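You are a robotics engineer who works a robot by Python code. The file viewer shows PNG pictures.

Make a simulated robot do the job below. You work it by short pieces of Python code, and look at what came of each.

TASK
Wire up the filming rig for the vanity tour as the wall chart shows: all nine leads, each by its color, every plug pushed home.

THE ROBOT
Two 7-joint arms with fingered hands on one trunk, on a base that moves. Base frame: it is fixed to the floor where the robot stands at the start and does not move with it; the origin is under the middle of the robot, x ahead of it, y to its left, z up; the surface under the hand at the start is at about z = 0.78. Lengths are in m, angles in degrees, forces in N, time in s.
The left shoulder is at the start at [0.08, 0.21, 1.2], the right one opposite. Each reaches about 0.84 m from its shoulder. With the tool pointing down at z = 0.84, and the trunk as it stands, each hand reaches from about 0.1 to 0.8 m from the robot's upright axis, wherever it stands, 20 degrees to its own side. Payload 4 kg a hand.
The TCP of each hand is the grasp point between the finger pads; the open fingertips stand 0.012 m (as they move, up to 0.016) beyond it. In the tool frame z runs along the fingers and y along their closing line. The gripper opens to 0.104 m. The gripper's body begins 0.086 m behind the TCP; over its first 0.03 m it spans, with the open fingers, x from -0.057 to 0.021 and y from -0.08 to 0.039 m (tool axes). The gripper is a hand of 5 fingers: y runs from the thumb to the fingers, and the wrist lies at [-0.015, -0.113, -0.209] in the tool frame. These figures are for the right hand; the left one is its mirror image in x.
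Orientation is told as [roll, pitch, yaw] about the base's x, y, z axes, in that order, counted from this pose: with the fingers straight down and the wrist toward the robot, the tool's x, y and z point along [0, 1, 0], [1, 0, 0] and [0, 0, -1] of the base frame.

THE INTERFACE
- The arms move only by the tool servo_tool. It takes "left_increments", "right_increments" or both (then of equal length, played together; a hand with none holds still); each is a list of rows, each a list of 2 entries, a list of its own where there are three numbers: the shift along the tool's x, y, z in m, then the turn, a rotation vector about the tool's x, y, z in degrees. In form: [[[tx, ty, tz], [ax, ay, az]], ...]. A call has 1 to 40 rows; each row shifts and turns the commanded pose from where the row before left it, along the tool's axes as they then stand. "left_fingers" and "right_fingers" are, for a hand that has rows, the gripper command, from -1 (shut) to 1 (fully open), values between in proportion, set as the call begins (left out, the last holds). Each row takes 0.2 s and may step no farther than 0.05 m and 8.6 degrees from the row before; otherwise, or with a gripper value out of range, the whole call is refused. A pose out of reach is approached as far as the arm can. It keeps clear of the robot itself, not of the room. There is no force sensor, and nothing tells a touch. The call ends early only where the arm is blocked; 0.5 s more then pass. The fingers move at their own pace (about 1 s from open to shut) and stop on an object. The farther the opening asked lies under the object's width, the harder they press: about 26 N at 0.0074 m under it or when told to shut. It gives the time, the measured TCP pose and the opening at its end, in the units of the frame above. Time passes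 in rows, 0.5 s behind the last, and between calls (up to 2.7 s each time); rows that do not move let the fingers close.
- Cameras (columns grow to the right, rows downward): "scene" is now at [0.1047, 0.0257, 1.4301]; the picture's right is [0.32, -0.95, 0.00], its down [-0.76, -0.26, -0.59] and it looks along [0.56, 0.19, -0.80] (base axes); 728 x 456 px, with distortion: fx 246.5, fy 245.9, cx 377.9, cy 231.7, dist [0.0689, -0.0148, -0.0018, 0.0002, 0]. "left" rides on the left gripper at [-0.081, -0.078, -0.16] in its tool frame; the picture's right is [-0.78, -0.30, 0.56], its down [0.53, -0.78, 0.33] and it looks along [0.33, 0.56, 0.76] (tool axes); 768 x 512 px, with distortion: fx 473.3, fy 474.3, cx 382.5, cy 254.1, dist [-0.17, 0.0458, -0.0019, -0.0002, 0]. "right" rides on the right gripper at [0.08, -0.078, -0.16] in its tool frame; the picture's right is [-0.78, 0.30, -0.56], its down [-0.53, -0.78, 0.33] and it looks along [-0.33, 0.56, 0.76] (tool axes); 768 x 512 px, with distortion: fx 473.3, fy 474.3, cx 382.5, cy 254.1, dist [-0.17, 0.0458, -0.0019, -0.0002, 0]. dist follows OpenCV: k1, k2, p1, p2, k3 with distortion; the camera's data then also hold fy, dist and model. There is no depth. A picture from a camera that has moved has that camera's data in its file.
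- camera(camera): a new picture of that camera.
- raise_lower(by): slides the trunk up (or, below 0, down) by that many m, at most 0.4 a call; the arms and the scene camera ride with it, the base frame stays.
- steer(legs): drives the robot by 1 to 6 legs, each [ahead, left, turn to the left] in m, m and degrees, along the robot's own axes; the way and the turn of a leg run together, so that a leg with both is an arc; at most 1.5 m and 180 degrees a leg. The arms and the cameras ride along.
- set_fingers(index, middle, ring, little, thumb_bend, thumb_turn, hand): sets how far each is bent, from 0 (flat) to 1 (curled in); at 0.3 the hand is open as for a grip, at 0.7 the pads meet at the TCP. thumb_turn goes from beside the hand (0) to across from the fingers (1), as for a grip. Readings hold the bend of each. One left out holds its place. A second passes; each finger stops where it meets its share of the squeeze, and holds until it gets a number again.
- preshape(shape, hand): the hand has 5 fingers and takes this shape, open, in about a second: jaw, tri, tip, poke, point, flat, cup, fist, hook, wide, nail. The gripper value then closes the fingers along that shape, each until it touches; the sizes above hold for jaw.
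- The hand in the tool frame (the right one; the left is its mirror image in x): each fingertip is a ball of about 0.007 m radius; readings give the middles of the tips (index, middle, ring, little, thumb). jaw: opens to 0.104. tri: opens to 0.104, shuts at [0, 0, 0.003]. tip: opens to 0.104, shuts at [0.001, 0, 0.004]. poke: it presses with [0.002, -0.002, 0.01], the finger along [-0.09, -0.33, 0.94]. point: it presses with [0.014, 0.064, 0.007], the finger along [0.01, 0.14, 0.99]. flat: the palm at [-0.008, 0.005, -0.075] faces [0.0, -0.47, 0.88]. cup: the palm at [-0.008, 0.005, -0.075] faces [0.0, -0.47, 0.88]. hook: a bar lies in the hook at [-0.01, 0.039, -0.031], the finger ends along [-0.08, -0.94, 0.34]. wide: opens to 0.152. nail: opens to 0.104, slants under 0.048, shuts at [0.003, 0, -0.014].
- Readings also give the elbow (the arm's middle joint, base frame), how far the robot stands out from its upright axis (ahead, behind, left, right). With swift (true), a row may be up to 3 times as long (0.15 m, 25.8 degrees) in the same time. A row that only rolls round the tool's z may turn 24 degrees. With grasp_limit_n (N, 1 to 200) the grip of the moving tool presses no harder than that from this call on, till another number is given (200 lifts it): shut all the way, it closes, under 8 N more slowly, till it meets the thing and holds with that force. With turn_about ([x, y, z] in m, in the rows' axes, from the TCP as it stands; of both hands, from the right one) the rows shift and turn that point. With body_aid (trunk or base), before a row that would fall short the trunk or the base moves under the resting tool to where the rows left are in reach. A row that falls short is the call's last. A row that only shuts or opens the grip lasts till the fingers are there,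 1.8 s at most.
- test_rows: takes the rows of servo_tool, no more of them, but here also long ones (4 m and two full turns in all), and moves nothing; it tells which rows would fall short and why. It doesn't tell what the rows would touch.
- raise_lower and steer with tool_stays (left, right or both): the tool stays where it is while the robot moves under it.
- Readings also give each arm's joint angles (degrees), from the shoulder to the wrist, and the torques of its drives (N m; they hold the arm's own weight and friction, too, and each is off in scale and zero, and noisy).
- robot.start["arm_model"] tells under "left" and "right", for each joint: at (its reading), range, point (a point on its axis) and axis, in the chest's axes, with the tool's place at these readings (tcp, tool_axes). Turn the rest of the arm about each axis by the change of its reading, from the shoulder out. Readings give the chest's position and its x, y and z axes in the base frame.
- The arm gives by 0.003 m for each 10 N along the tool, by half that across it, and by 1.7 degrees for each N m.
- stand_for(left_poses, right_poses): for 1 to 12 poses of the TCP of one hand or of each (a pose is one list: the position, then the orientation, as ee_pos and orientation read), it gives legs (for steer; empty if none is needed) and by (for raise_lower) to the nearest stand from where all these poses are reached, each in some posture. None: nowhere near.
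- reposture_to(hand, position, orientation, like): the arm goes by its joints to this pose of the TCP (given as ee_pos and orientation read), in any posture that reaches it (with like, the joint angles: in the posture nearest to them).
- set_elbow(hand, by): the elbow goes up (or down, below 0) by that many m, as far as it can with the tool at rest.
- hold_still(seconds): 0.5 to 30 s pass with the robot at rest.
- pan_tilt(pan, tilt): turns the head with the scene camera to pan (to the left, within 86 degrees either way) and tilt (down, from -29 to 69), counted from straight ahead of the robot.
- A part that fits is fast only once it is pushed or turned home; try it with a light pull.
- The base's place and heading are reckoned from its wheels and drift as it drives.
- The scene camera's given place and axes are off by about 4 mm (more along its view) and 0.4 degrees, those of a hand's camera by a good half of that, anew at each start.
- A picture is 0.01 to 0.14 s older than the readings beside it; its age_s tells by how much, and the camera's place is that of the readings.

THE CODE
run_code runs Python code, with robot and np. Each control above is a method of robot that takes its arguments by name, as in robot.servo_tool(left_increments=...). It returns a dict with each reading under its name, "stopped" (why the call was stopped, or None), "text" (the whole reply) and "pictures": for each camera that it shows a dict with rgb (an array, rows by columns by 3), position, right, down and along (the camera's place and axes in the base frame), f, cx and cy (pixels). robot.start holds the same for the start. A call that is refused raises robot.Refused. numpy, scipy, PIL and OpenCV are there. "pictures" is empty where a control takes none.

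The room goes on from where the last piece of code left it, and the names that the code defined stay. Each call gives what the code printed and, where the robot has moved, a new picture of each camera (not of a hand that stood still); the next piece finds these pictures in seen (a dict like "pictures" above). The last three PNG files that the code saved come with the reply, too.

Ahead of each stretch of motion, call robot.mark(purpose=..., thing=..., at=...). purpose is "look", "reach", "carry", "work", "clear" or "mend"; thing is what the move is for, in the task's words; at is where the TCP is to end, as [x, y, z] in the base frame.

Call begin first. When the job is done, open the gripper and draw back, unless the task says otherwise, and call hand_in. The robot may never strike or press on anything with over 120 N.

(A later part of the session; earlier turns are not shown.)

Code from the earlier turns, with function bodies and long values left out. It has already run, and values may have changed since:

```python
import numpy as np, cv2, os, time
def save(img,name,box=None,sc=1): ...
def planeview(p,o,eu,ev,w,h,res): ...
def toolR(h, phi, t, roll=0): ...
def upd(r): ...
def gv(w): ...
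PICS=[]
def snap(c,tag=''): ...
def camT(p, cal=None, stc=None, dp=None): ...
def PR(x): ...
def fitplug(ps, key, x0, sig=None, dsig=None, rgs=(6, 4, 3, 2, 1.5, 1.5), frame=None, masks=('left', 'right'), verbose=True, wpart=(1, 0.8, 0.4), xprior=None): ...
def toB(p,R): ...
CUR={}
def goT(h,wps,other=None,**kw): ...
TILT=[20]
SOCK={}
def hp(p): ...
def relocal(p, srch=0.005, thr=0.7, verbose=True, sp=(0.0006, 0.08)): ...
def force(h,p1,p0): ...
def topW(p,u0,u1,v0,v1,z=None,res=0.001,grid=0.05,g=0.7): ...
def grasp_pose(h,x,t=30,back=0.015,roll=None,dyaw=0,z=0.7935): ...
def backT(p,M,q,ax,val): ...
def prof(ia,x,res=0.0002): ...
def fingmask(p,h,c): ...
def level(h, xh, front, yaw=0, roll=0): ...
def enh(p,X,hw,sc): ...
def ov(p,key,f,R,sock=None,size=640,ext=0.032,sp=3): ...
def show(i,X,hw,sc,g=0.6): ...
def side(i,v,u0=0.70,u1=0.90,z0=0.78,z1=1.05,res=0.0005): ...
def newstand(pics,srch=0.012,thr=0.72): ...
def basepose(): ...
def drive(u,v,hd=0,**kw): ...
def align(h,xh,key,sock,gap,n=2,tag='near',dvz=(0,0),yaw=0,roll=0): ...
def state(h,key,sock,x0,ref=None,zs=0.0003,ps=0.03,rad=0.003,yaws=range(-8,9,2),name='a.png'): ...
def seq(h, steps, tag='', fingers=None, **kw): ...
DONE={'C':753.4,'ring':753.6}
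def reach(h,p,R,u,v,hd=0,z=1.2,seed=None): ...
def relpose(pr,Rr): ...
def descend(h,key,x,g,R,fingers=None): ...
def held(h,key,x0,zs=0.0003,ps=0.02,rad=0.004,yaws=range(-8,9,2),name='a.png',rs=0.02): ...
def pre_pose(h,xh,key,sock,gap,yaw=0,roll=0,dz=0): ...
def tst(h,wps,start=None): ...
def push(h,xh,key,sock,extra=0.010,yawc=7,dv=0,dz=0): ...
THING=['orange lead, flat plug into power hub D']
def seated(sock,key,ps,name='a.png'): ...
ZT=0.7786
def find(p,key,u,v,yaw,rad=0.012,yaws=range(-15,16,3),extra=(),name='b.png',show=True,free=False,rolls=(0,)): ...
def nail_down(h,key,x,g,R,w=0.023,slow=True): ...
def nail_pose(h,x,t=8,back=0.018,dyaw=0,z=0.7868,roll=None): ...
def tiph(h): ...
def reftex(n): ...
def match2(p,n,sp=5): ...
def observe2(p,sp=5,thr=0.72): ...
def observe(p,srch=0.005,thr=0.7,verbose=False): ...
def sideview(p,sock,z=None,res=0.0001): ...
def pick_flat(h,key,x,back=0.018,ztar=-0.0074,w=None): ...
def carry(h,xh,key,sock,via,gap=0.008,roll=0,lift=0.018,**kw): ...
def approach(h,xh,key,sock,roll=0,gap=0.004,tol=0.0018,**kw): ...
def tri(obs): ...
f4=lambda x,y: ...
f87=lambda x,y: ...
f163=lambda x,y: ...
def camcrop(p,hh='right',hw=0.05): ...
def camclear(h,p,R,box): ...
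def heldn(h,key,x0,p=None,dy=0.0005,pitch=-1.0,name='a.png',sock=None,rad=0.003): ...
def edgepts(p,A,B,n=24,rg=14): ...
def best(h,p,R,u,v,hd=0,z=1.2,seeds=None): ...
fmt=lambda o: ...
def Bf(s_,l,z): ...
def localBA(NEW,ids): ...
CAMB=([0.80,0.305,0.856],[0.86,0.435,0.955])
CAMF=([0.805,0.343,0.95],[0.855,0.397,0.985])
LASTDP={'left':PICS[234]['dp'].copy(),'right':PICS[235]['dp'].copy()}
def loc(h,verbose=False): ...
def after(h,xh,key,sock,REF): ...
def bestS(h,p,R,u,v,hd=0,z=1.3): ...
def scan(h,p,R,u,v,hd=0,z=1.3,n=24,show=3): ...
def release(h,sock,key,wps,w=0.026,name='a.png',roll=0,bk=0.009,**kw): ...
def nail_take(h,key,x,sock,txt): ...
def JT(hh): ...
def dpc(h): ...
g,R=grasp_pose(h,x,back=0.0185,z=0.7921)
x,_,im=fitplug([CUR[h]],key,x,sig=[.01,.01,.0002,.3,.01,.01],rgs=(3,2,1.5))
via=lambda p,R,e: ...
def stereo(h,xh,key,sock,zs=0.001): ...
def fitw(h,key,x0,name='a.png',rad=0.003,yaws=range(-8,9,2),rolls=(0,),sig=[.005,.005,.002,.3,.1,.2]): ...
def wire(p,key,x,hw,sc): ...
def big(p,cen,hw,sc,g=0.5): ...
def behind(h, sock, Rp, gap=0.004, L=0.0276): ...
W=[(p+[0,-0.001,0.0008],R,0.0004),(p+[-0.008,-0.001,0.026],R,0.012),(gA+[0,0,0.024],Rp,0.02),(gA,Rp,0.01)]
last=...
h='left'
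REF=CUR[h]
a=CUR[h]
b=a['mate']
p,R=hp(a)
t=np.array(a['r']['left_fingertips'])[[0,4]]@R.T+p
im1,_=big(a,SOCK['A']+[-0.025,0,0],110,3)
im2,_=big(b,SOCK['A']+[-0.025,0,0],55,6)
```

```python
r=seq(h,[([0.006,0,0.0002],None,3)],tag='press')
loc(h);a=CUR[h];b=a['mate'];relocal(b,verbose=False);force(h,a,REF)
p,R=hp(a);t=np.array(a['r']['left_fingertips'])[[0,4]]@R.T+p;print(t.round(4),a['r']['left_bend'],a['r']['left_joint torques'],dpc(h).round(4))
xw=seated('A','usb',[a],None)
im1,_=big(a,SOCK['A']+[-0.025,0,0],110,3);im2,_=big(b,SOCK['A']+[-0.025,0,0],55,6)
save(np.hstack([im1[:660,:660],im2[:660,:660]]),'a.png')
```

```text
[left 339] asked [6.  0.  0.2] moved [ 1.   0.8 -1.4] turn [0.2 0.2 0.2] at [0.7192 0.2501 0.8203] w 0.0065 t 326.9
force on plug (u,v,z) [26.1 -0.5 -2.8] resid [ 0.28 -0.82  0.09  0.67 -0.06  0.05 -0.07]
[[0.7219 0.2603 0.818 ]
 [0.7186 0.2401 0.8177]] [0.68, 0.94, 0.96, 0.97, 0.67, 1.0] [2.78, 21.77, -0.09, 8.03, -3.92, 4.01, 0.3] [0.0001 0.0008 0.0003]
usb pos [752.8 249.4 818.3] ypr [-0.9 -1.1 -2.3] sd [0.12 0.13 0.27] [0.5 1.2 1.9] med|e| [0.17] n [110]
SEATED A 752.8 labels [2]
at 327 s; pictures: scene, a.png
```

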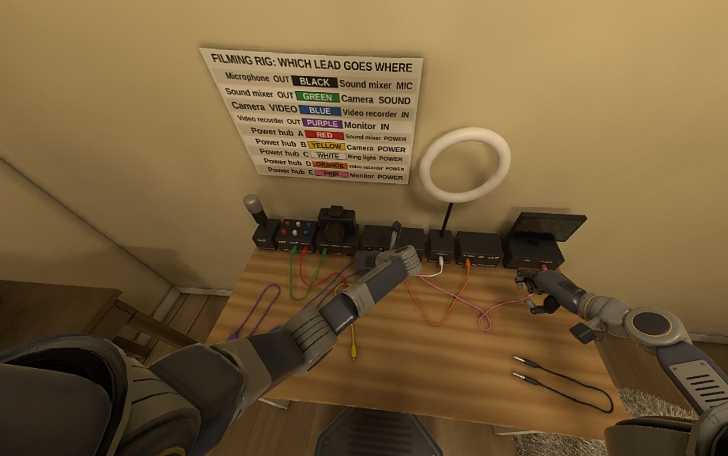

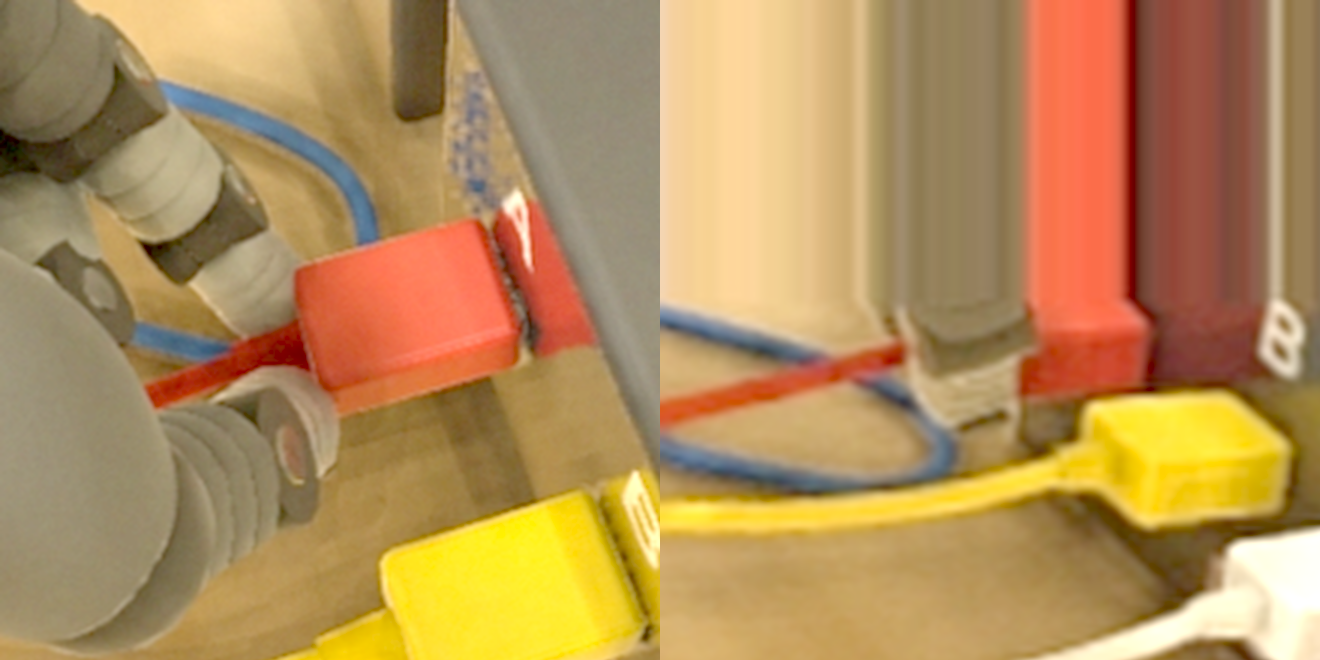

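```python
for p in PICS:
    if p['tag'] in('off','push','enter','pull') and p['cam']!='scene':
        try:
            tp=hp(p)[0]
            print(p['id'],p['cam'],p['tag'],tp.round(3),end=' | ')
        except Exception as e: pass
```

```text
25 left push [0.734 0.174 0.827] | 26 right push [ 0.566 -0.219  0.919] | 33 left pull [0.738 0.17  0.824] | 34 right pull [ 0.568 -0.219  0.918] | 37 left off [0.697 0.149 0.874] | 38 right off [ 0.567 -0.218  0.919] | 79 left push [0.733 0.004 0.808] | 80 right push [ 0.566 -0.307  0.919] | 85 left off [0.68  0.022 0.87 ] | 86 right off [ 0.566 -0.307  0.918] | 102 left push [0.53  0.669 0.946] | 103 right push [0.741 0.131 0.827] | 106 left off [0.531 0.67  0.946] | 107 right off [0.677 0.079 0.89 ] | 122 left push [0.53  0.669 0.947] | 123 right push [ 0.739 -0.091  0.803] | 130 left push [0.53  0.669 0.946] | 131 right push [ 0.739 -0.089  0.805] | 134 left off [0.531 0.67  0.946] | 135 right off [ 0.67  -0.059  0.885] | 146 left push [0.529 0.67  0.946] | 147 right push [0.736 0.089 0.825] | 148 left pull [0.531 0.67  0.946] | 149 right pull [0.735 0.09  0.826] | 150 left off [0.531 0.669 0.947] | 151 right off [0.682 0.139 0.893] | 177 left push [0.529 0.449 0.946] | 178 right push [ 0.736 -0.344  0.81 ] | 179 left pull [0.531 0.448 0.946] | 180 right pull [ 0.734 -0.344  0.81 ] | 181 left off [0.531 0.448 0.946] | 182 right off [ 0.629 -0.229  0.865] | 238 left push [0.733 0.519 0.807] | 239 right push [0.584 0.267 0.889] | 240 left pull [0.732 0.519 0.808] | 241 right pull [0.585 0.267 0.89 ] | 242 left off [0.627 0.541 0.876] | 243 right off [0.584 0.266 0.888] | 248 left push [0.497 0.709 0.92 ] | 249 right push [0.737 0.408 0.808] | 250 left pull [0.5   0.708 0.919] | 251 right pull [0.736 0.408 0.809] | 252 left off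 [0.5   0.708 0.919] | 253 right off [0.633 0.372 0.864] | 269 left push [0.56  0.683 0.93 ] | 270 right push [0.733 0.481 0.806] | 271 left pull [0.561 0.683 0.931] | 272 right pull [0.732 0.48  0.806] | 273 left off [0.561 0.683 0.931] | 274 right off [0.621 0.431 0.872] | 288 left push [0.737 0.251 0.827] | 289 right push [ 0.579 -0.171  0.929] | 290 left pull [0.735 0.249 0.825] | 291 right pull [ 0.581 -0.171  0.929] | 292 left off [0.638 0.243 0.885] | 293 right off [ 0.581 -0.171  0.929] | 311 left push [0.734 0.209 0.823] | 312 right push [ 0.579 -0.171  0.93 ] | 317 left enter [0.733 0.211 0.825] | 318 right enter [ 0.58  -0.171  0.929] | 321 left enter [0.738 0.213 0.825] | 322 right enter [ 0.58  -0.171  0.929] | 323 left push [0.743 0.213 0.824] | 324 right push [ 0.58  -0.171  0.929] | 325 left pull [0.739 0.213 0.824] | 326 right pull [ 0.58  -0.171  0.927] | 327 left off [0.708 0.251 0.85 ] | 328 right off [ 0.58  -0.171  0.929] |
at 327 s; pictures: none, as the robot has not moved
```

```python
def gapview(p,sock,z=0.8245,res=0.00005,g=0.55):
    S=SOCK[sock]
    im=planeview(camT(p),[0.764,S[1]+0.013,z],[0,-1,0],[-1,0,0],520,400,res).astype(np.float32)
    lo,hi=np.percentile(im,1),np.percentile(im,99);im=(np.clip((im-lo)/(hi-lo),0,1)**g*255).astype(np.uint8).copy()
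    for u in (0.758,0.756,0.754,0.752,0.750):
        y=int(round((0.764-u)/res));cv2.line(im,(0,y),(25,y),(0,255,255),1);cv2.putText(im,'%d'%round(u*1e3),(27,y+4),0,0.35,(0,255,255),1)
    cv2.putText(im,'%s %d'%(sock,p['id']),(400,390),0,0.6,(0,255,255),1)
    return im
L=[(PICS[339],'A'),(PICS[339],'B'),(PICS[323],'B'),(PICS[288],'A'),(PICS[147],'E'),(PICS[147],'D'),(PICS[103],'D'),(PICS[33],'C'),(PICS[292],'A')]
ims=[gapview(p,s) for p,s in L]
save(np.vstack([np.hstack(ims[i:i+3]) for i in (0,3,6)]),'a.png')
```

```text
at 327 s; pictures: a.png
```

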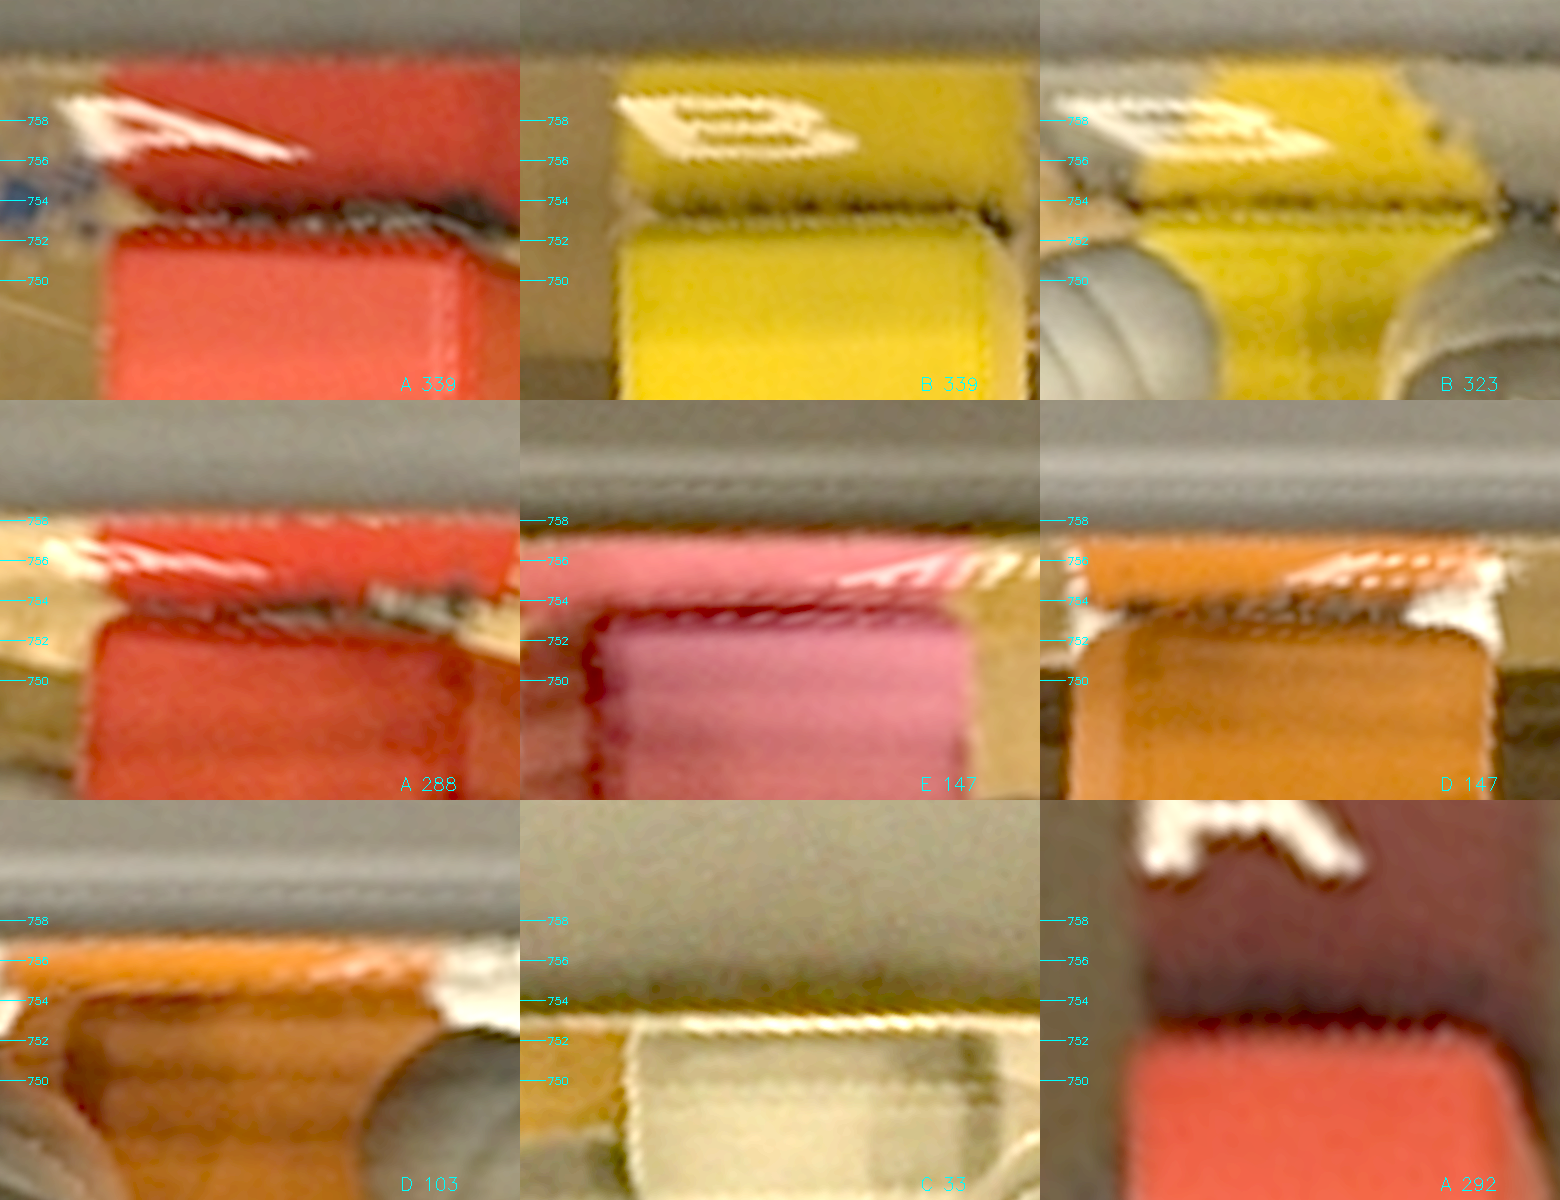

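```python
def qfit(ids,sock,key='usb'):
    ps=[PICS[i] for i in ids]
    print(ids,sock,end=' ')
    xw,_,im=fitplug(ps,key,np.r_[SOCK[sock]+[-0.0008,0,0],0,0,0],sig=[.005,.002,.0003,.08,.05,.08],rgs=(3,2,1.5,1.2));return im
ims=[qfit([339],'A'),qfit([339],'B'),qfit([339,340],'B'),qfit([335],'A'),qfit([335],'B'),qfit([327],'A'),qfit([327],'B'),qfit([292],'A'),qfit([288],'A'),qfit([323],'A'),qfit([323],'B'),qfit([292],'C'),qfit([292],'D'),qfit([292],'E'),qfit([151],'E'),qfit([151],'D'),qfit([151],'C')]
save(np.vstack([np.hstack([ims[0],ims[1],ims[7]]),np.hstack([ims[11],ims[12],ims[13]])]),'a.png')
```

```text
[339] A usb pos [752.7 249.1 818.6] ypr [-1.5 -1.6 -2.5] sd [0.13 0.15 0.29] [0.6 1.3 2.2] med|e| [0.14] n [110]
[339] B usb pos [753.3 209.1 818.7] ypr [ 0.9  2.2 -2.7] sd [0.07 0.07 0.28] [0.2 0.8 0.7] med|e| [0.14] n [189]
[339, 340] B usb pos [753.2 209.  818.9] ypr [ 0.8  1.8 -2.2] sd [0.05 0.06 0.21] [0.2 0.7 0.6] med|e| [0.15, 0.56] n [189, 61]
[335] A usb pos [752.5 248.8 818.6] ypr [ 0.4 -2.8 -0.6] sd [0.08 0.13 0.27] [0.4 0.8 1.3] med|e| [0.16] n [157]
[335] B usb pos [753.1 209.  818.8] ypr [ 1.   2.8 -2.9] sd [0.08 0.07 0.27] [0.2 1.  0.7] med|e| [0.13] n [187]
[327] A usb pos [752.7 248.2 818.6] ypr [-1.6 -0.9 -1. ] sd [0.1  0.13 0.29] [0.5 1.1 1.4] med|e| [0.14] n [141]
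[327] B usb pos [753.1 208.  818.7] ypr [ 0.9  2.8 -3.3] sd [0.1  0.08 0.28] [0.3 1.1 0.7] med|e| [0.13] n [164]
[292] A usb pos [752.9 249.9 818.6] ypr [ 0.1 -1.7 -0.1] sd [0.32 0.14 0.29] [0.6 2.  1.3] med|e| [0.1] n [106]
[288] A usb pos [753.  249.8 818.4] ypr [-4.1  0.1 -0. ] sd [0.1  0.18 0.29] [0.7 1.3 3.5] med|e| [0.19] n [82]
[323] A usb pos [753.  248.8 818.5] ypr [-0.4 -1.5 -3.7] sd [0.11 0.23 0.29] [0.6 1.1 2.8] med|e| [0.21] n [62]
[323] B usb pos [753.7 210.1 818.6] ypr [-0.4 -0.6  0.6] sd [0.22 0.6  0.3 ] [1.5 1.6 4.5] med|e| [0.12] n [27]
[292] C usb pos [753.5 169.8 818.7] ypr [ 0.6 -2.  -0.2] sd [0.33 0.09 0.29] [0.3 2.3 0.7] med|e| [0.09] n [118]
[292] D usb pos [753.2 130.2 818.7] ypr [-1.5 -1.   2.3] sd [0.3  0.11 0.29] [0.4 1.7 1. ] med|e| [0.16] n [123]
[292] E usb pos [753.8  90.1 818.6] ypr [ 0.9 -1.3  0.7] sd [0.32 0.15 0.29] [0.7 1.8 1.6] med|e| [0.14] n [79]
[151] E usb pos [753.7  90.  818.7] ypr [-0.1  0.2 -0.7] sd [0.18 0.25 0.29] [0.9 1.7 2.8] med|e| [0.18] n [109]
[151] D usb pos [753.1 130.3 818.6] ypr [-3.6  0.   3.5] sd [0.22 0.16 0.29] [0.7 2.  1.9] med|e| [0.21] n [118]
[151] C usb pos [753.2 170.  818.7] ypr [0.3 0.4 0.9] sd [0.17 0.1  0.29] [0.4 1.7 1. ] med|e| [0.1] n [128]
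at 327 s; pictures: a.png
```

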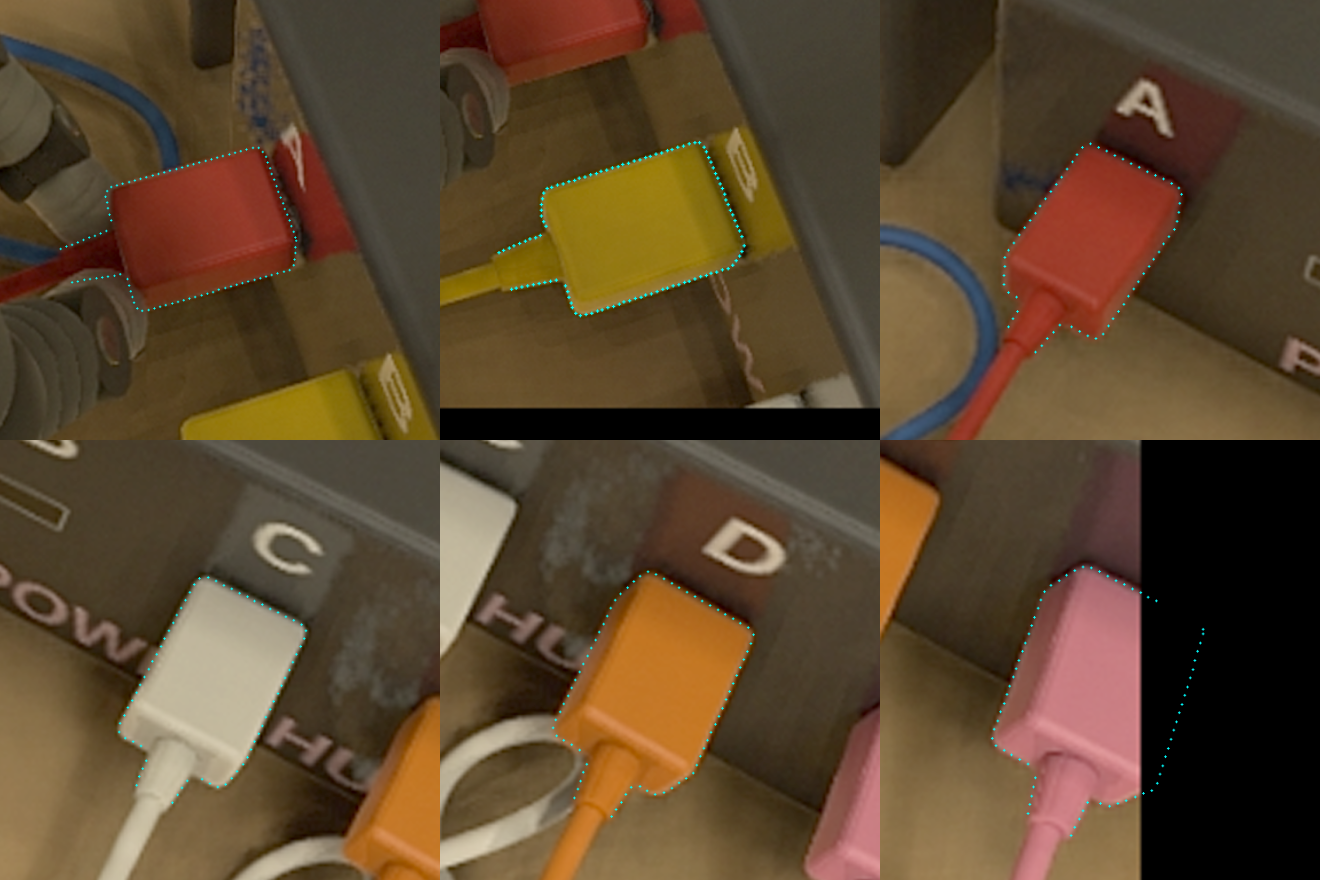

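```python
piv=np.array([0.725,0.2503,0.8185])
r=seq(h,[([0,0,0.0025],None,1,piv),([0,0.0015,0],[0,0,2.5],1,piv),([0,-0.003,0],[0,0,-5],2,piv),([0,0.0015,-0.0005],[0,0,2.5],1,piv)],tag='press')
loc(h);a=CUR[h];b=a['mate'];relocal(b,verbose=False);force(h,a,REF)
p,R=hp(a);t=np.array(a['r']['left_fingertips'])[[0,4]]@R.T+p;print(t.round(4),a['r']['left_bend'],a['r']['left_joint torques'],dpc(h).round(4))
qfit([a['id']],'A');qfit([a['id']],'B')
im1,_=big(a,SOCK['A']+[-0.025,0,0],110,3)
save(np.hstack([im1[:660,:660],np.pad(gapview(a,'A'),((0,260),(0,0),(0,0)))]),'a.png')
```

```text
[left 341] asked [0.2 0.  2. ] moved [ 0.5 -0.   2.7] turn [0.2 0.2 0. ] at [0.7196 0.25   0.823 ] w 0.004 t 328.4
force on plug (u,v,z) [26.7  0.5 -3.9] resid [ 0.64 -1.2  -0.09  1.1  -0.07  0.07 -0.16]
[[0.722  0.2612 0.8193]
 [0.7187 0.241  0.8189]] [0.67, 0.94, 0.96, 0.97, 0.67, 1.0] [3.68, 20.92, -0.11, 8.01, -3.94, 4.02, 0.21] [-0.0002  0.0017 -0.0011]
[341] A usb pos [753.  250.2 818.6] ypr [-1.2  0.4 -2. ] sd [0.13 0.15 0.29] [0.6 1.4 2. ] med|e| [0.18] n [110]
[341] B usb pos [753.4 210.1 818.6] ypr [ 0.7  1.4 -2.4] sd [0.06 0.07 0.28] [0.2 0.8 0.6] med|e| [0.11] n [180]
at 328 s; pictures: scene, a.png
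```

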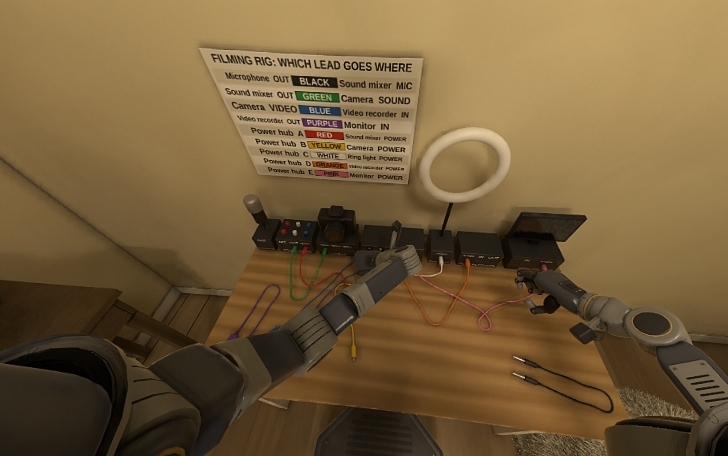

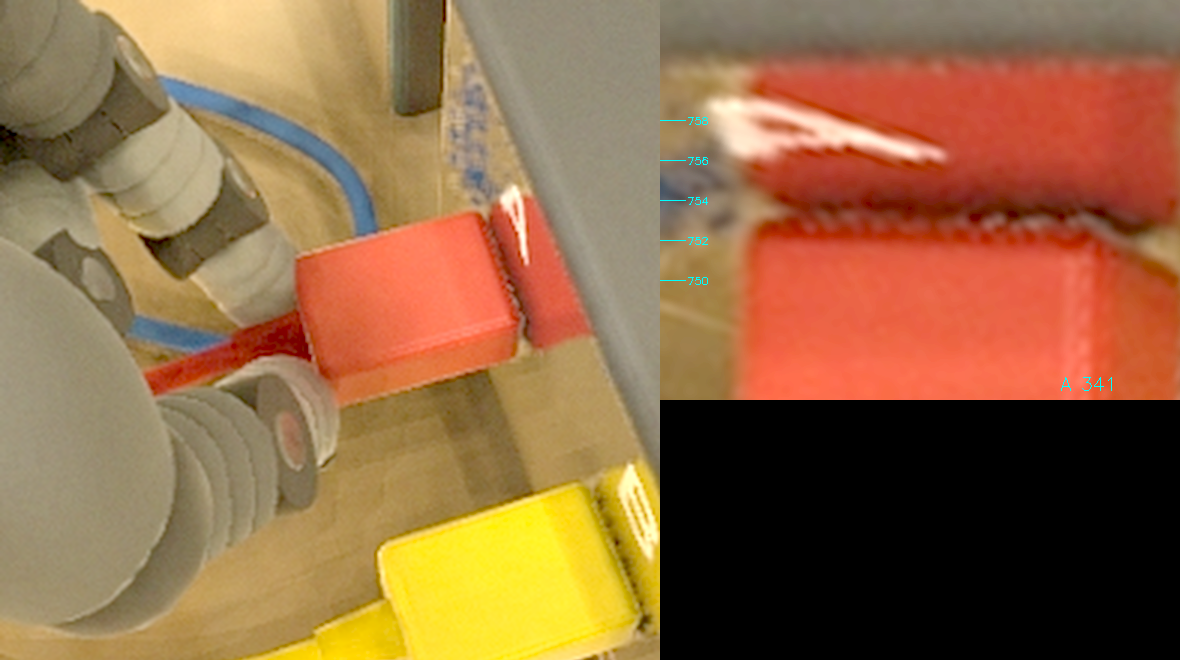

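```python
THING[0]='yellow lead, flat plug into hub B'
Rp=toolR('left',2,30,0)
robot.mark(purpose="reach",thing='yellow lead, flat plug in hub B',at=toB(behind(h,'B',Rp),np.eye(3))[0].tolist())
r=seq(h,[([-0.0135,0,0],None,2),([-0.004,0,0.002],None,1),([-0.002,-0.003,0.012],None,1),([0,-0.017,0.004],None,1),([0,-0.017,-0.003],None,1),([0.001,-0.003,-0.009],None,1),([0.001,0,-0.006],None,1)],fingers=gv(0.012),tag='astride')
loc(h);a=CUR[h];b=a['mate'];relocal(b,verbose=False)
p,R=hp(a);t=np.array(a['r']['left_fingertips'])[[0,4]]@R.T+p;print(t.round(4),a['r']['left_bend'],a['r']['left_joint torques'],dpc(h).round(4))
qfit([a['id']],'A');qfit([a['id']],'B');qfit([a['id']],'C')
im1,_=big(a,SOCK['B']+[-0.025,0,0],110,3);im2,_=big(b,SOCK['B']+[-0.025,0,0],55,6)
save(np.hstack([im1[:660,:660],im2[:660,:660]]),'a.png')
```

```text
[left 343] asked [-17.5 -40.    0. ] moved [ -3.9 -41.8   0.2] turn [-0.3 -0.9 -0.7] at [0.7157 0.2083 0.8232] w 0.0125 t 330.8
[[0.718  0.2225 0.8204]
 [0.7178 0.195  0.8213]] [0.65, 0.93, 0.95, 0.96, 0.66, 1.0] [0.23, 12.73, -0.23, 4.85, -0.91, -0.44, -0.26] [0.0003 0.001  0.0005]
[343] A usb pos [753.2 249.2 818.6] ypr [-0.5  1.9  1.7] sd [0.11 0.2  0.27] [0.7 1.  2.4] med|e| [0.12] n [144]
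[343] B usb pos [753.1 208.9 818.8] ypr [ 1.3  2.  -5. ] sd [0.1  0.13 0.27] [0.4 0.9 2.2] med|e| [0.17] n [137]
[343] C usb pos [753.2 168.5 818.6] ypr [ 1.   0.8 -0.7] sd [0.07 0.07 0.28] [0.2 0.8 0.7] med|e| [0.09] n [185]
at 331 s; pictures: scene, left, a.png
```

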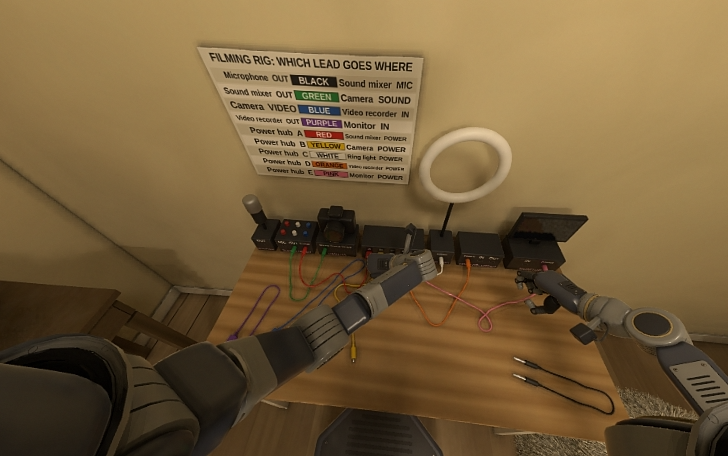

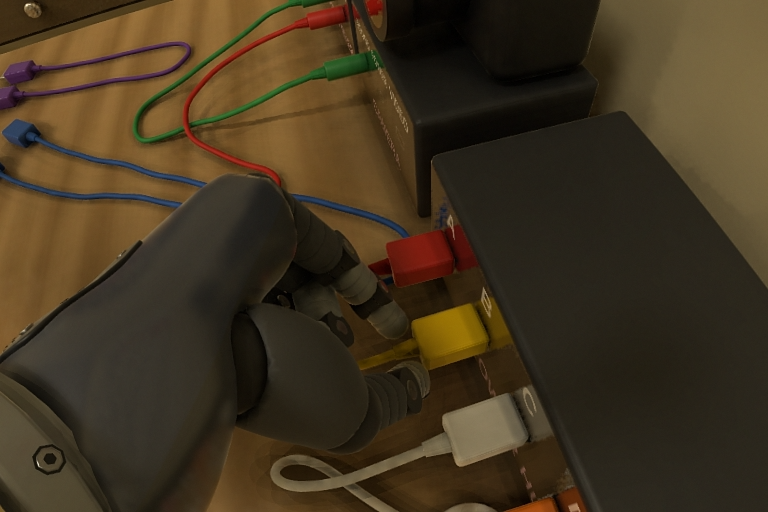

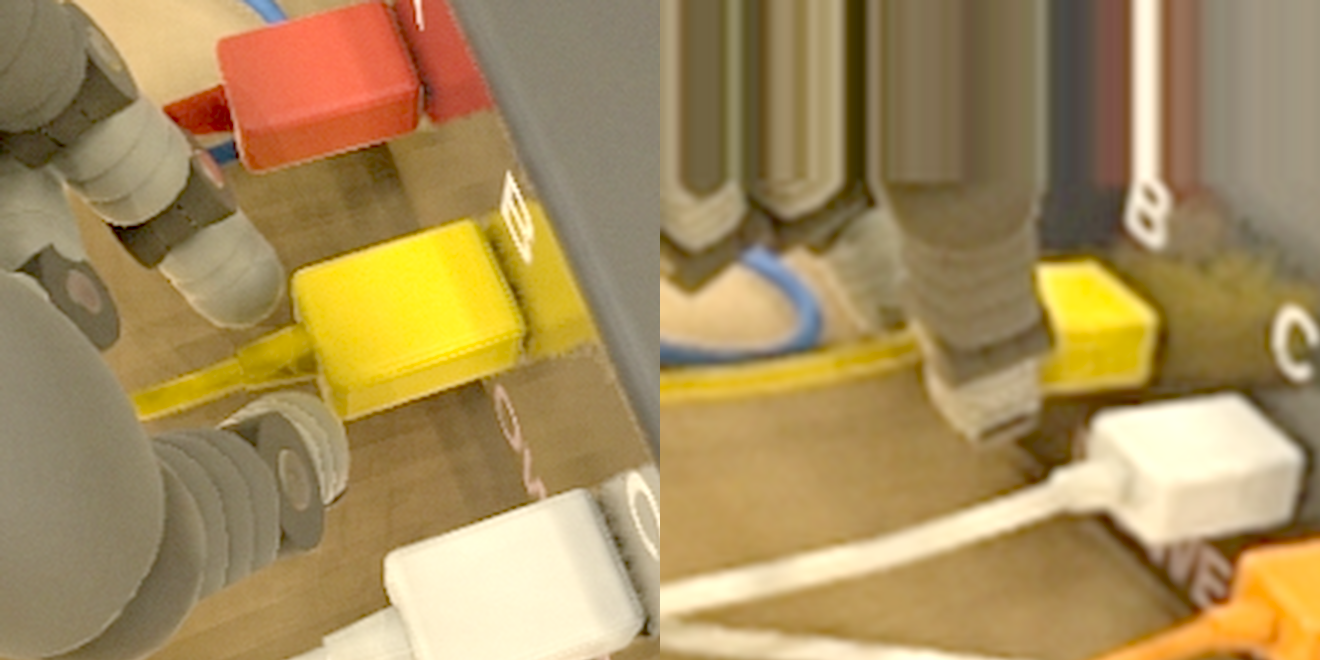

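```python
robot.mark(purpose="work",thing=THING[0],at=toB(hp(CUR[h])[0]+[0.003,0,-0.001],np.eye(3))[0].tolist())
REF=CUR[h]
r=seq(h,[([0.001,0.0006,-0.0012],None,2),([0.013,0,0.0008],None,4)],fingers=gv(0.008),tag='press')
loc(h);a=CUR[h];b=a['mate'];relocal(b,verbose=False);force(h,a,REF)
p,R=hp(a);t=np.array(a['r']['left_fingertips'])[[0,4]]@R.T+p;print(t.round(4),a['r']['left_bend'],a['r']['left_joint torques'],dpc(h).round(4))
qfit([a['id']],'A');qfit([a['id']],'B');qfit([a['id']],'C')
im1,_=big(a,SOCK['B']+[-0.025,0,0],110,3)
save(np.hstack([im1[:660,:660],np.pad(gapview(a,'B'),((0,260),(0,0),(0,0)))]),'a.png')
```

```text
[left 345] asked [14.   0.6 -0.4] moved [ 2.6  1.7 -0.6] turn [0.2 0.6 0.5] at [0.7184 0.2099 0.8227] w 0.0071 t 332.9
force on plug (u,v,z) [19.5  0.5 -3.1] resid [-0.13 -0.27  0.02  0.05 -0.1   0.01 -0.08]
[[0.7208 0.2202 0.8213]
 [0.7183 0.2023 0.8207]] [0.69, 0.99, 1.0, 1.0, 0.67, 1.0] [3.54, 18.9, -0.55, 6.63, -3.4, 2.5, 0.09] [0.0009 0.001  0.001 ]
[345] A usb pos [753.4 249.5 818.6] ypr [-2.5 -1.  -2.2] sd [0.09 0.21 0.29] [0.6 0.9 2.3] med|e| [0.21] n [133]
[345] B usb pos [753.1 209.3 818.8] ypr [-1.3  2.8 -4.1] sd [0.15 0.14 0.28] [0.6 1.4 2.4] med|e| [0.16] n [113]
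[345] C usb pos [753.5 168.6 818.6] ypr [ 0.9  0.7 -1.3] sd [0.06 0.07 0.28] [0.2 0.9 0.7] med|e| [0.09] n [170]
at 333 s; pictures: scene, left, a.png
```

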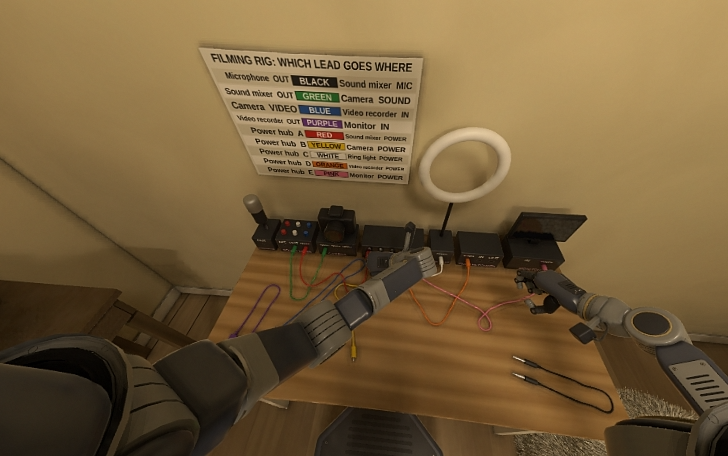

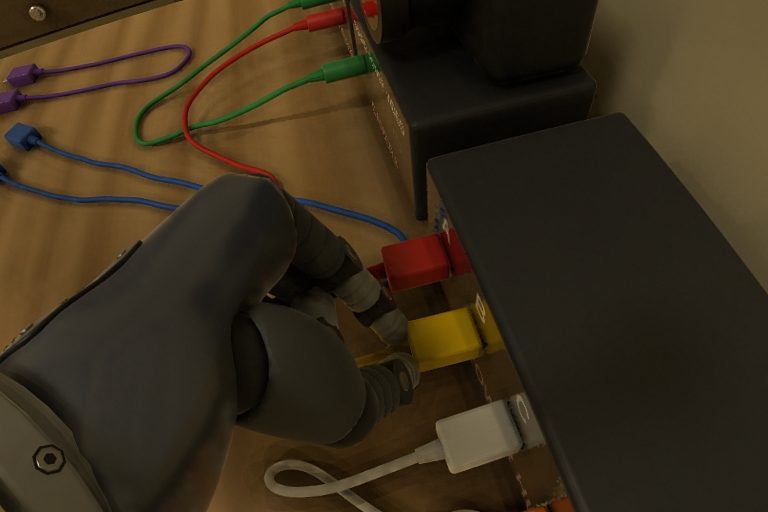

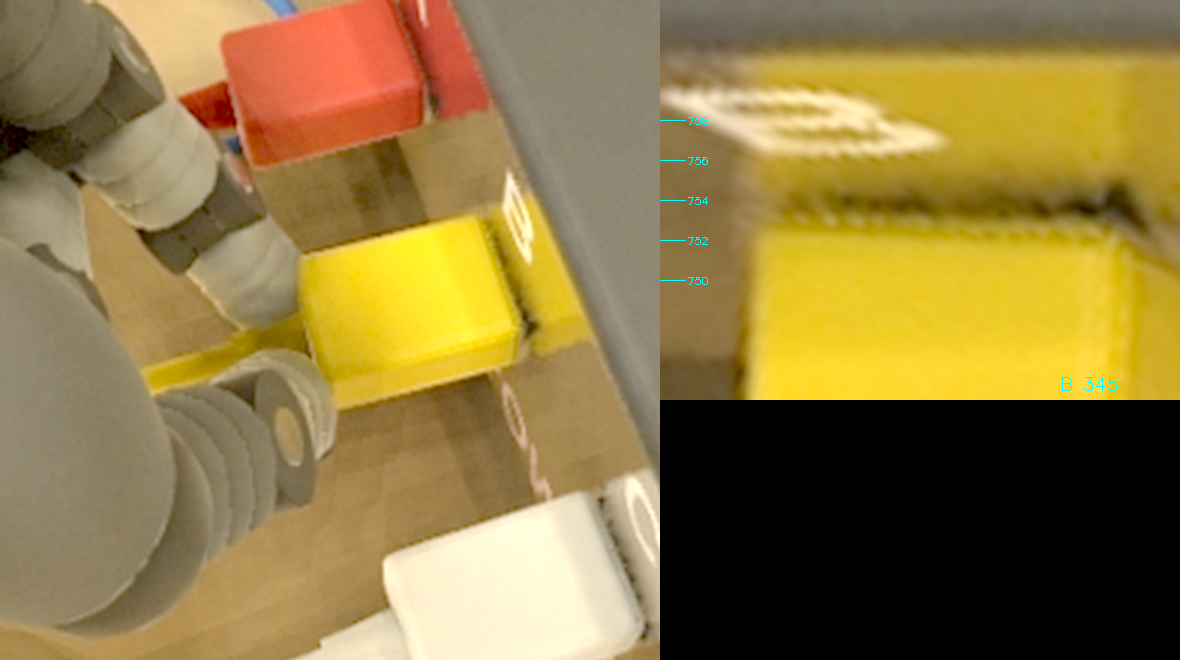

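```python
DONE['A']=753.2;DONE['B']=753.1
s=snap('scene','plan');relocal(s,verbose=True)
save(topW(s,0.30,0.80,0.05,0.72,res=0.0008),'a.png')
```

```text
pic 347 scene labels 15 shift mm [-1.1  0.2  0.2] rot [-0.2  -0.14 -0.04] res {'tA': 0.4, 'tB': 0.6, 'monI': 2.3, 'recP': 1.7, 'recI': 1.7, 'recO': 2.0, 'camP': 0.3, 'camV': 0.1, 'camN': 0.3, 'mixM': 0.3, 'mixO': 0.5, 'micO': 0.7, 'micN': 6.3, 'mixP': 0.5, 'camS': 0.3}
at 333 s; pictures: a.png
```

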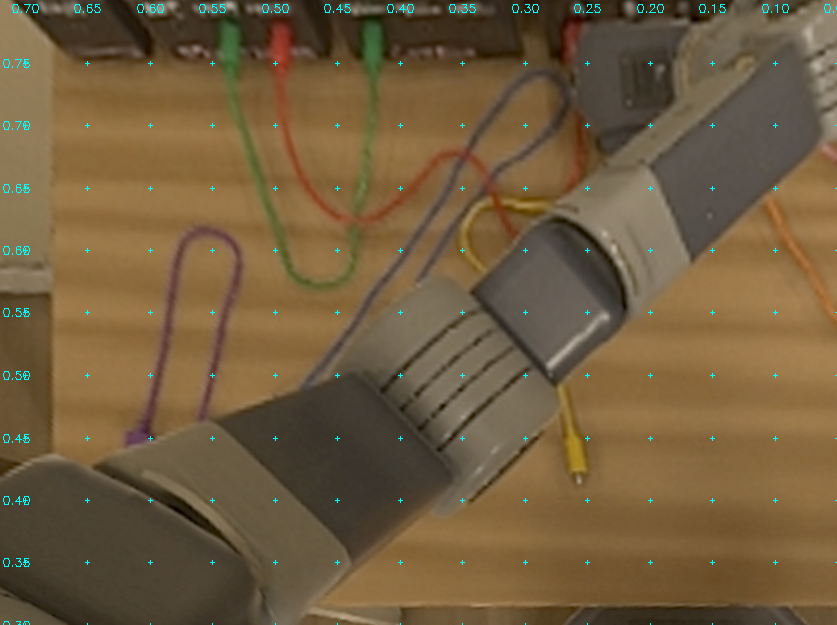

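```python
robot.mark(purpose="clear",thing='yellow lead, flat plug in hub B',at=toB(np.array([0.66,0.23,0.885]),np.eye(3))[0].tolist())
r=seq(h,[([-0.0125,0,0],None,2),([-0.004,0,0.003],None,1),([-0.006,0.002,0.016],None,1),([-0.018,0.008,0.025],[0,3,5],1),([-0.028,0.012,0.02],[0,4,6],1)],fingers=gv(0.016),tag='off')
loc(h);a=CUR[h]
for s_ in 'ABCD': qfit([a['id']],s_)
TILT[0]=8;key='bar'
x=np.array([0.422,0.258,ZT+0.0064,np.radians(188),0,0])
g,R=nail_pose(h,x,back=0.020,z=0.7872)
p,R0=hp(a)
W=[(np.array([0.58,0.26,0.90]),toolR(h,70,14,0)),(np.array([0.49,0.26,0.88]),toolR(h,140,10,0)),(g+[0,0,0.04],R)]
print(tst(h,W+[(g,R)]))
e=level(h,np.array([0.02,0,0.0142,0,0,0]),SOCK['camP']+[-0.024,0,0],0,12)
for nm,bx in (('CAMB',CAMB),('CAMF',CAMF)):
    for ro in (0,6,12,18):
        e=level(h,np.array([0.02,0,0.0142,0,0,0]),SOCK['camP']+[0,0,0],0,ro);print(nm,ro,round(camclear(h,e[0],e[1],bx),4),end='; ')
print(CAMB,CAMF)
```

```text
[left 348] asked [-68.5  22.   64. ] moved [-56.4  24.5  64.2] turn [-0.5  6.4 10.8] at [0.662  0.2344 0.8868] w 0.0154 t 334.6
[348] A usb pos [753.4 250.3 818.6] ypr [-1.8  0.4 -0.7] sd [0.14 0.15 0.29] [0.6 1.5 1.7] med|e| [0.16] n [125]
[348] B usb pos [753.3 210.4 818.6] ypr [-1.6  1.6 -1. ] sd [0.11 0.1  0.29] [0.4 1.2 1. ] med|e| [0.14] n [141]
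[348] C usb pos [753.5 169.9 818.6] ypr [ 0.6  0.6 -1.8] sd [0.13 0.19 0.3 ] [0.4 1.4 1.9] med|e| [0.1] n [81]
[348] D Traceback (most recent call last):
  File "code220", line 5, in <module>
    for s_ in 'ABCD': qfit([a['id']],s_)
                      ~~~~^^^^^^^^^^^^^^
  File "code215", line 5, in qfit
    xw,_,im=fitplug(ps,key,np.r_[SOCK[sock]+[-0.0008,0,0],0,0,0],sig=[.005,.002,.0003,.08,.05,.08],rgs=(3,2,1.5,1.2));return im
            ~~~~~~~^^^^^^^^^^^^^^^^^^^^^^^^^^^^^^^^^^^^^^^^^^^^^^^^^^^^^^^^^^^^^^^^^^^^^^^^^^^^^^^^^^^^^^^^^^^^^^^^^^
  File "code21", line 86, in fitplug
    off,st=edges(prep(p),S,rg);w=np.clip((st-1.5)/6,0,1)*np.array(wpart)[S[:,0].astype(int)]
           ~~~~~^^^^^^^^^^^^^^
  File "code21", line 64, in edges
    g=cv2.GaussianBlur(g.astype(np.float32),(5,1),1.0,sigmaY=1e-3)
cv2.error: OpenCV(4.12.0) /io/opencv/modules/imgproc/src/smooth.dispatch.cpp:618: error: (-215:Assertion failed) !_src.empty() in function 'GaussianBlur'
at 335 s; pictures: scene, left
```

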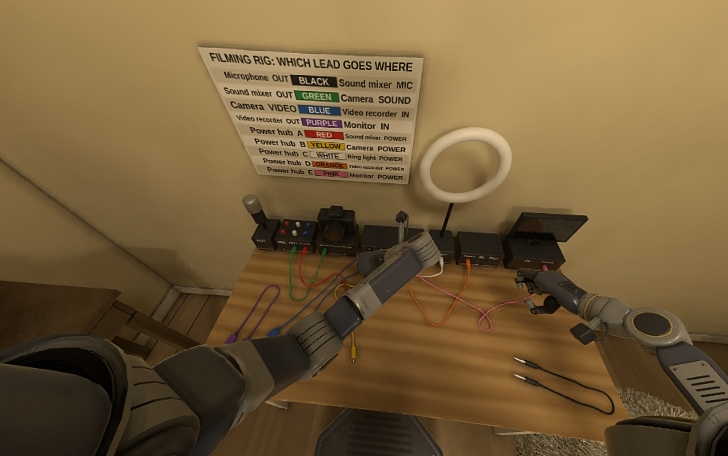

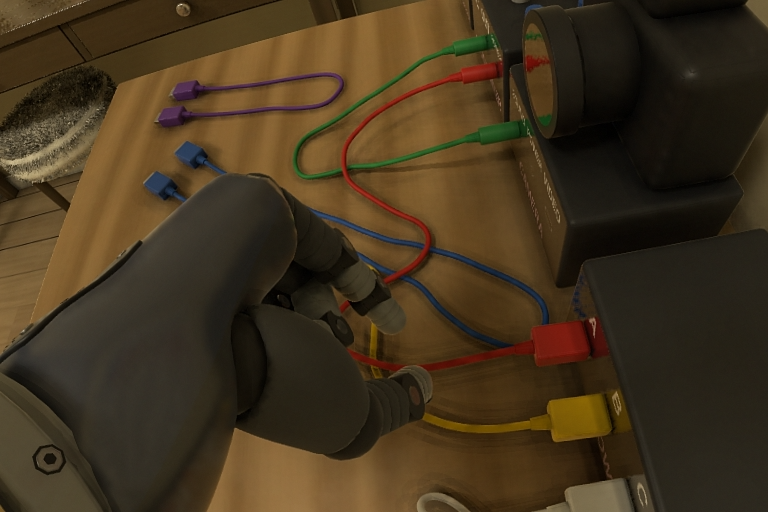

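```python
DONE.update(A=753.4,B=753.3,C=753.5)
TILT[0]=8;key='bar'
x=np.array([0.422,0.258,ZT+0.0064,np.radians(188),0,0])
g,R=nail_pose(h,x,back=0.020,z=0.7872)
p,R0=hp(CUR[h])
W=[(np.array([0.58,0.25,0.90]),toolR(h,70,14,0)),(np.array([0.49,0.26,0.88]),toolR(h,140,10,0)),(g+[0,0,0.04],R)]
print(tst(h,W+[(g,R)]))
for nm,bx in (('CAMB',CAMB),('CAMF',CAMF)):
    for ro in (0,6,12,18):
        e=level(h,np.array([0.02,0,0.0142,0,0,0]),SOCK['camP']+[0,0,0],0,ro);print(nm,ro,round(camclear(h,e[0],e[1],bx),4),end='; ')
print(CAMB,CAMF)
e=level(h,np.array([0.02,0,0.0142,0,0,0]),SOCK['camP']+[0,0,0],0,12)
print(scan(h,e[0],e[1],0.150,0.168,0.3,1.30))
print(scan(h,g,R,0.150,0.168,0.3,1.30))
```

```text
(26, False, 'left hand would fall short: row 10, 11, 12, 13, 14, 15, 16, 17, 18, 19, 20, 21, 22, 23, 24, 25, 26 (row 10: joint 7 at its end (1 is at the shoulder);')
CAMB 0 0.0194; CAMB 6 0.0244; CAMB 12 0.0352; CAMB 18 0.0486; CAMF 0 0.0407; CAMF 6 0.0568; CAMF 12 0.0723; CAMF 18 0.0869; ([0.8, 0.305, 0.856], [0.86, 0.435, 0.955]) ([0.805, 0.343, 0.95], [0.855, 0.397, 0.985])
['[-30, 53, 69, 20, 69, 73, -57] m18', '[-27, 49, 40, 20, -84, -77, 122] m18', '[-20, 47, 4, 20, -52, -82, 124] m18']
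['[-65, -14, 52, 87, -128, 76, 102] m36', '[-52, -11, 44, 87, 49, -79, -81] m36', '[34, -8, -27, 87, 36, -88, -91] m27']
at 335 s; pictures: scene
```

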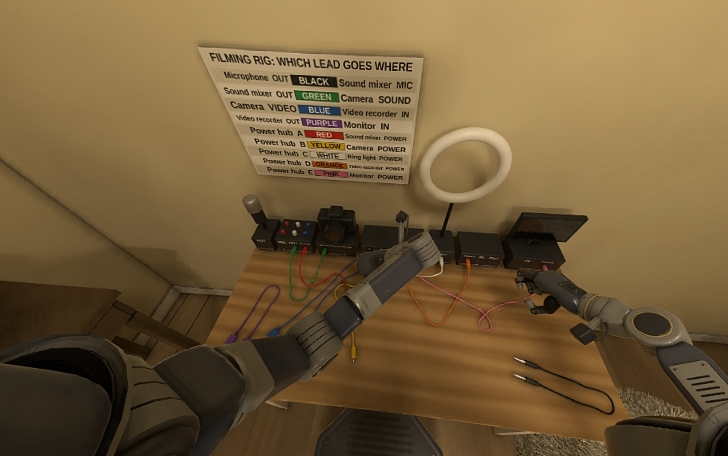

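```python
print(np.round(PICS[303]['r']['left_joint angles']),np.round(CUR[h]['r']['left_joint angles']))
W=[(np.array([0.58,0.25,0.90]),toolR(h,-55,14,0)),(np.array([0.49,0.26,0.88]),toolR(h,-125,10,0)),(g+[0,0,0.04],R)]
print(tst(h,W+[(g,R)]))
```

```text
[  -3.   16.   -6.   63.   43. -102.  -76.] [ -27.   36.  -19.   57.  -28. -111.  146.]
(27, True, 'every row is in reach')
at 335 s; pictures: scene
```

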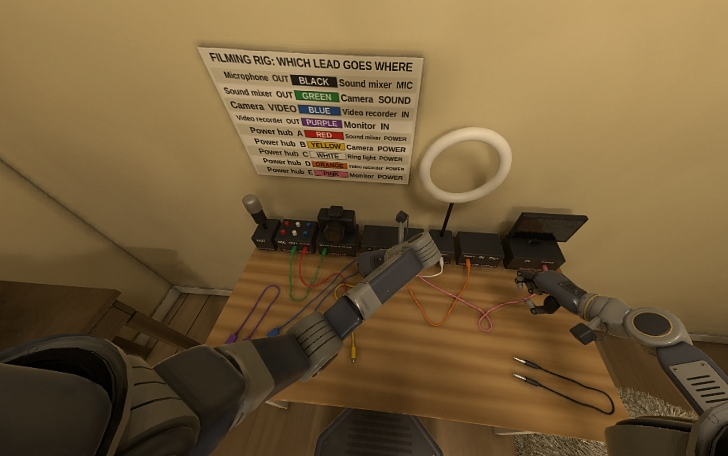

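```python
THING[0]='yellow lead, round plug into Camera POWER'
robot.mark(purpose="reach",thing='yellow lead, round plug',at=toB(g,R)[0].tolist())
upd(robot.preshape(shape='nail',hand=h))
W=[(np.array([0.58,0.25,0.895]),toolR(h,-55,14,0)),(np.array([0.49,0.26,0.87]),toolR(h,-125,10,0)),(g+[0,0,0.04],R)]
goT(h,W,fingers=gv(0.023),tag='hover')
LASTDP[h]=np.zeros(6);print(loc(h))
x=find(CUR[h],key,0.422,0.258,188)
```

```text
[left 350] rows 26 err mm [-1.3 -0.4 -0.2] deg 0.4 at [0.4406 0.2597 0.8127] w 0.0235 q [-8, -8, 9, 96, 41, -90, -81] elb [0.17 0.38 1.  ] t 341.6
9
bar pos [418.9 256.2 785.2] ypr [190.7   0.3   0. ] sd [0.16 0.14 0.29] [0.5 0.8 0. ] med|e| [0.31] n [113]
at 342 s; pictures: scene, left, b.png
```

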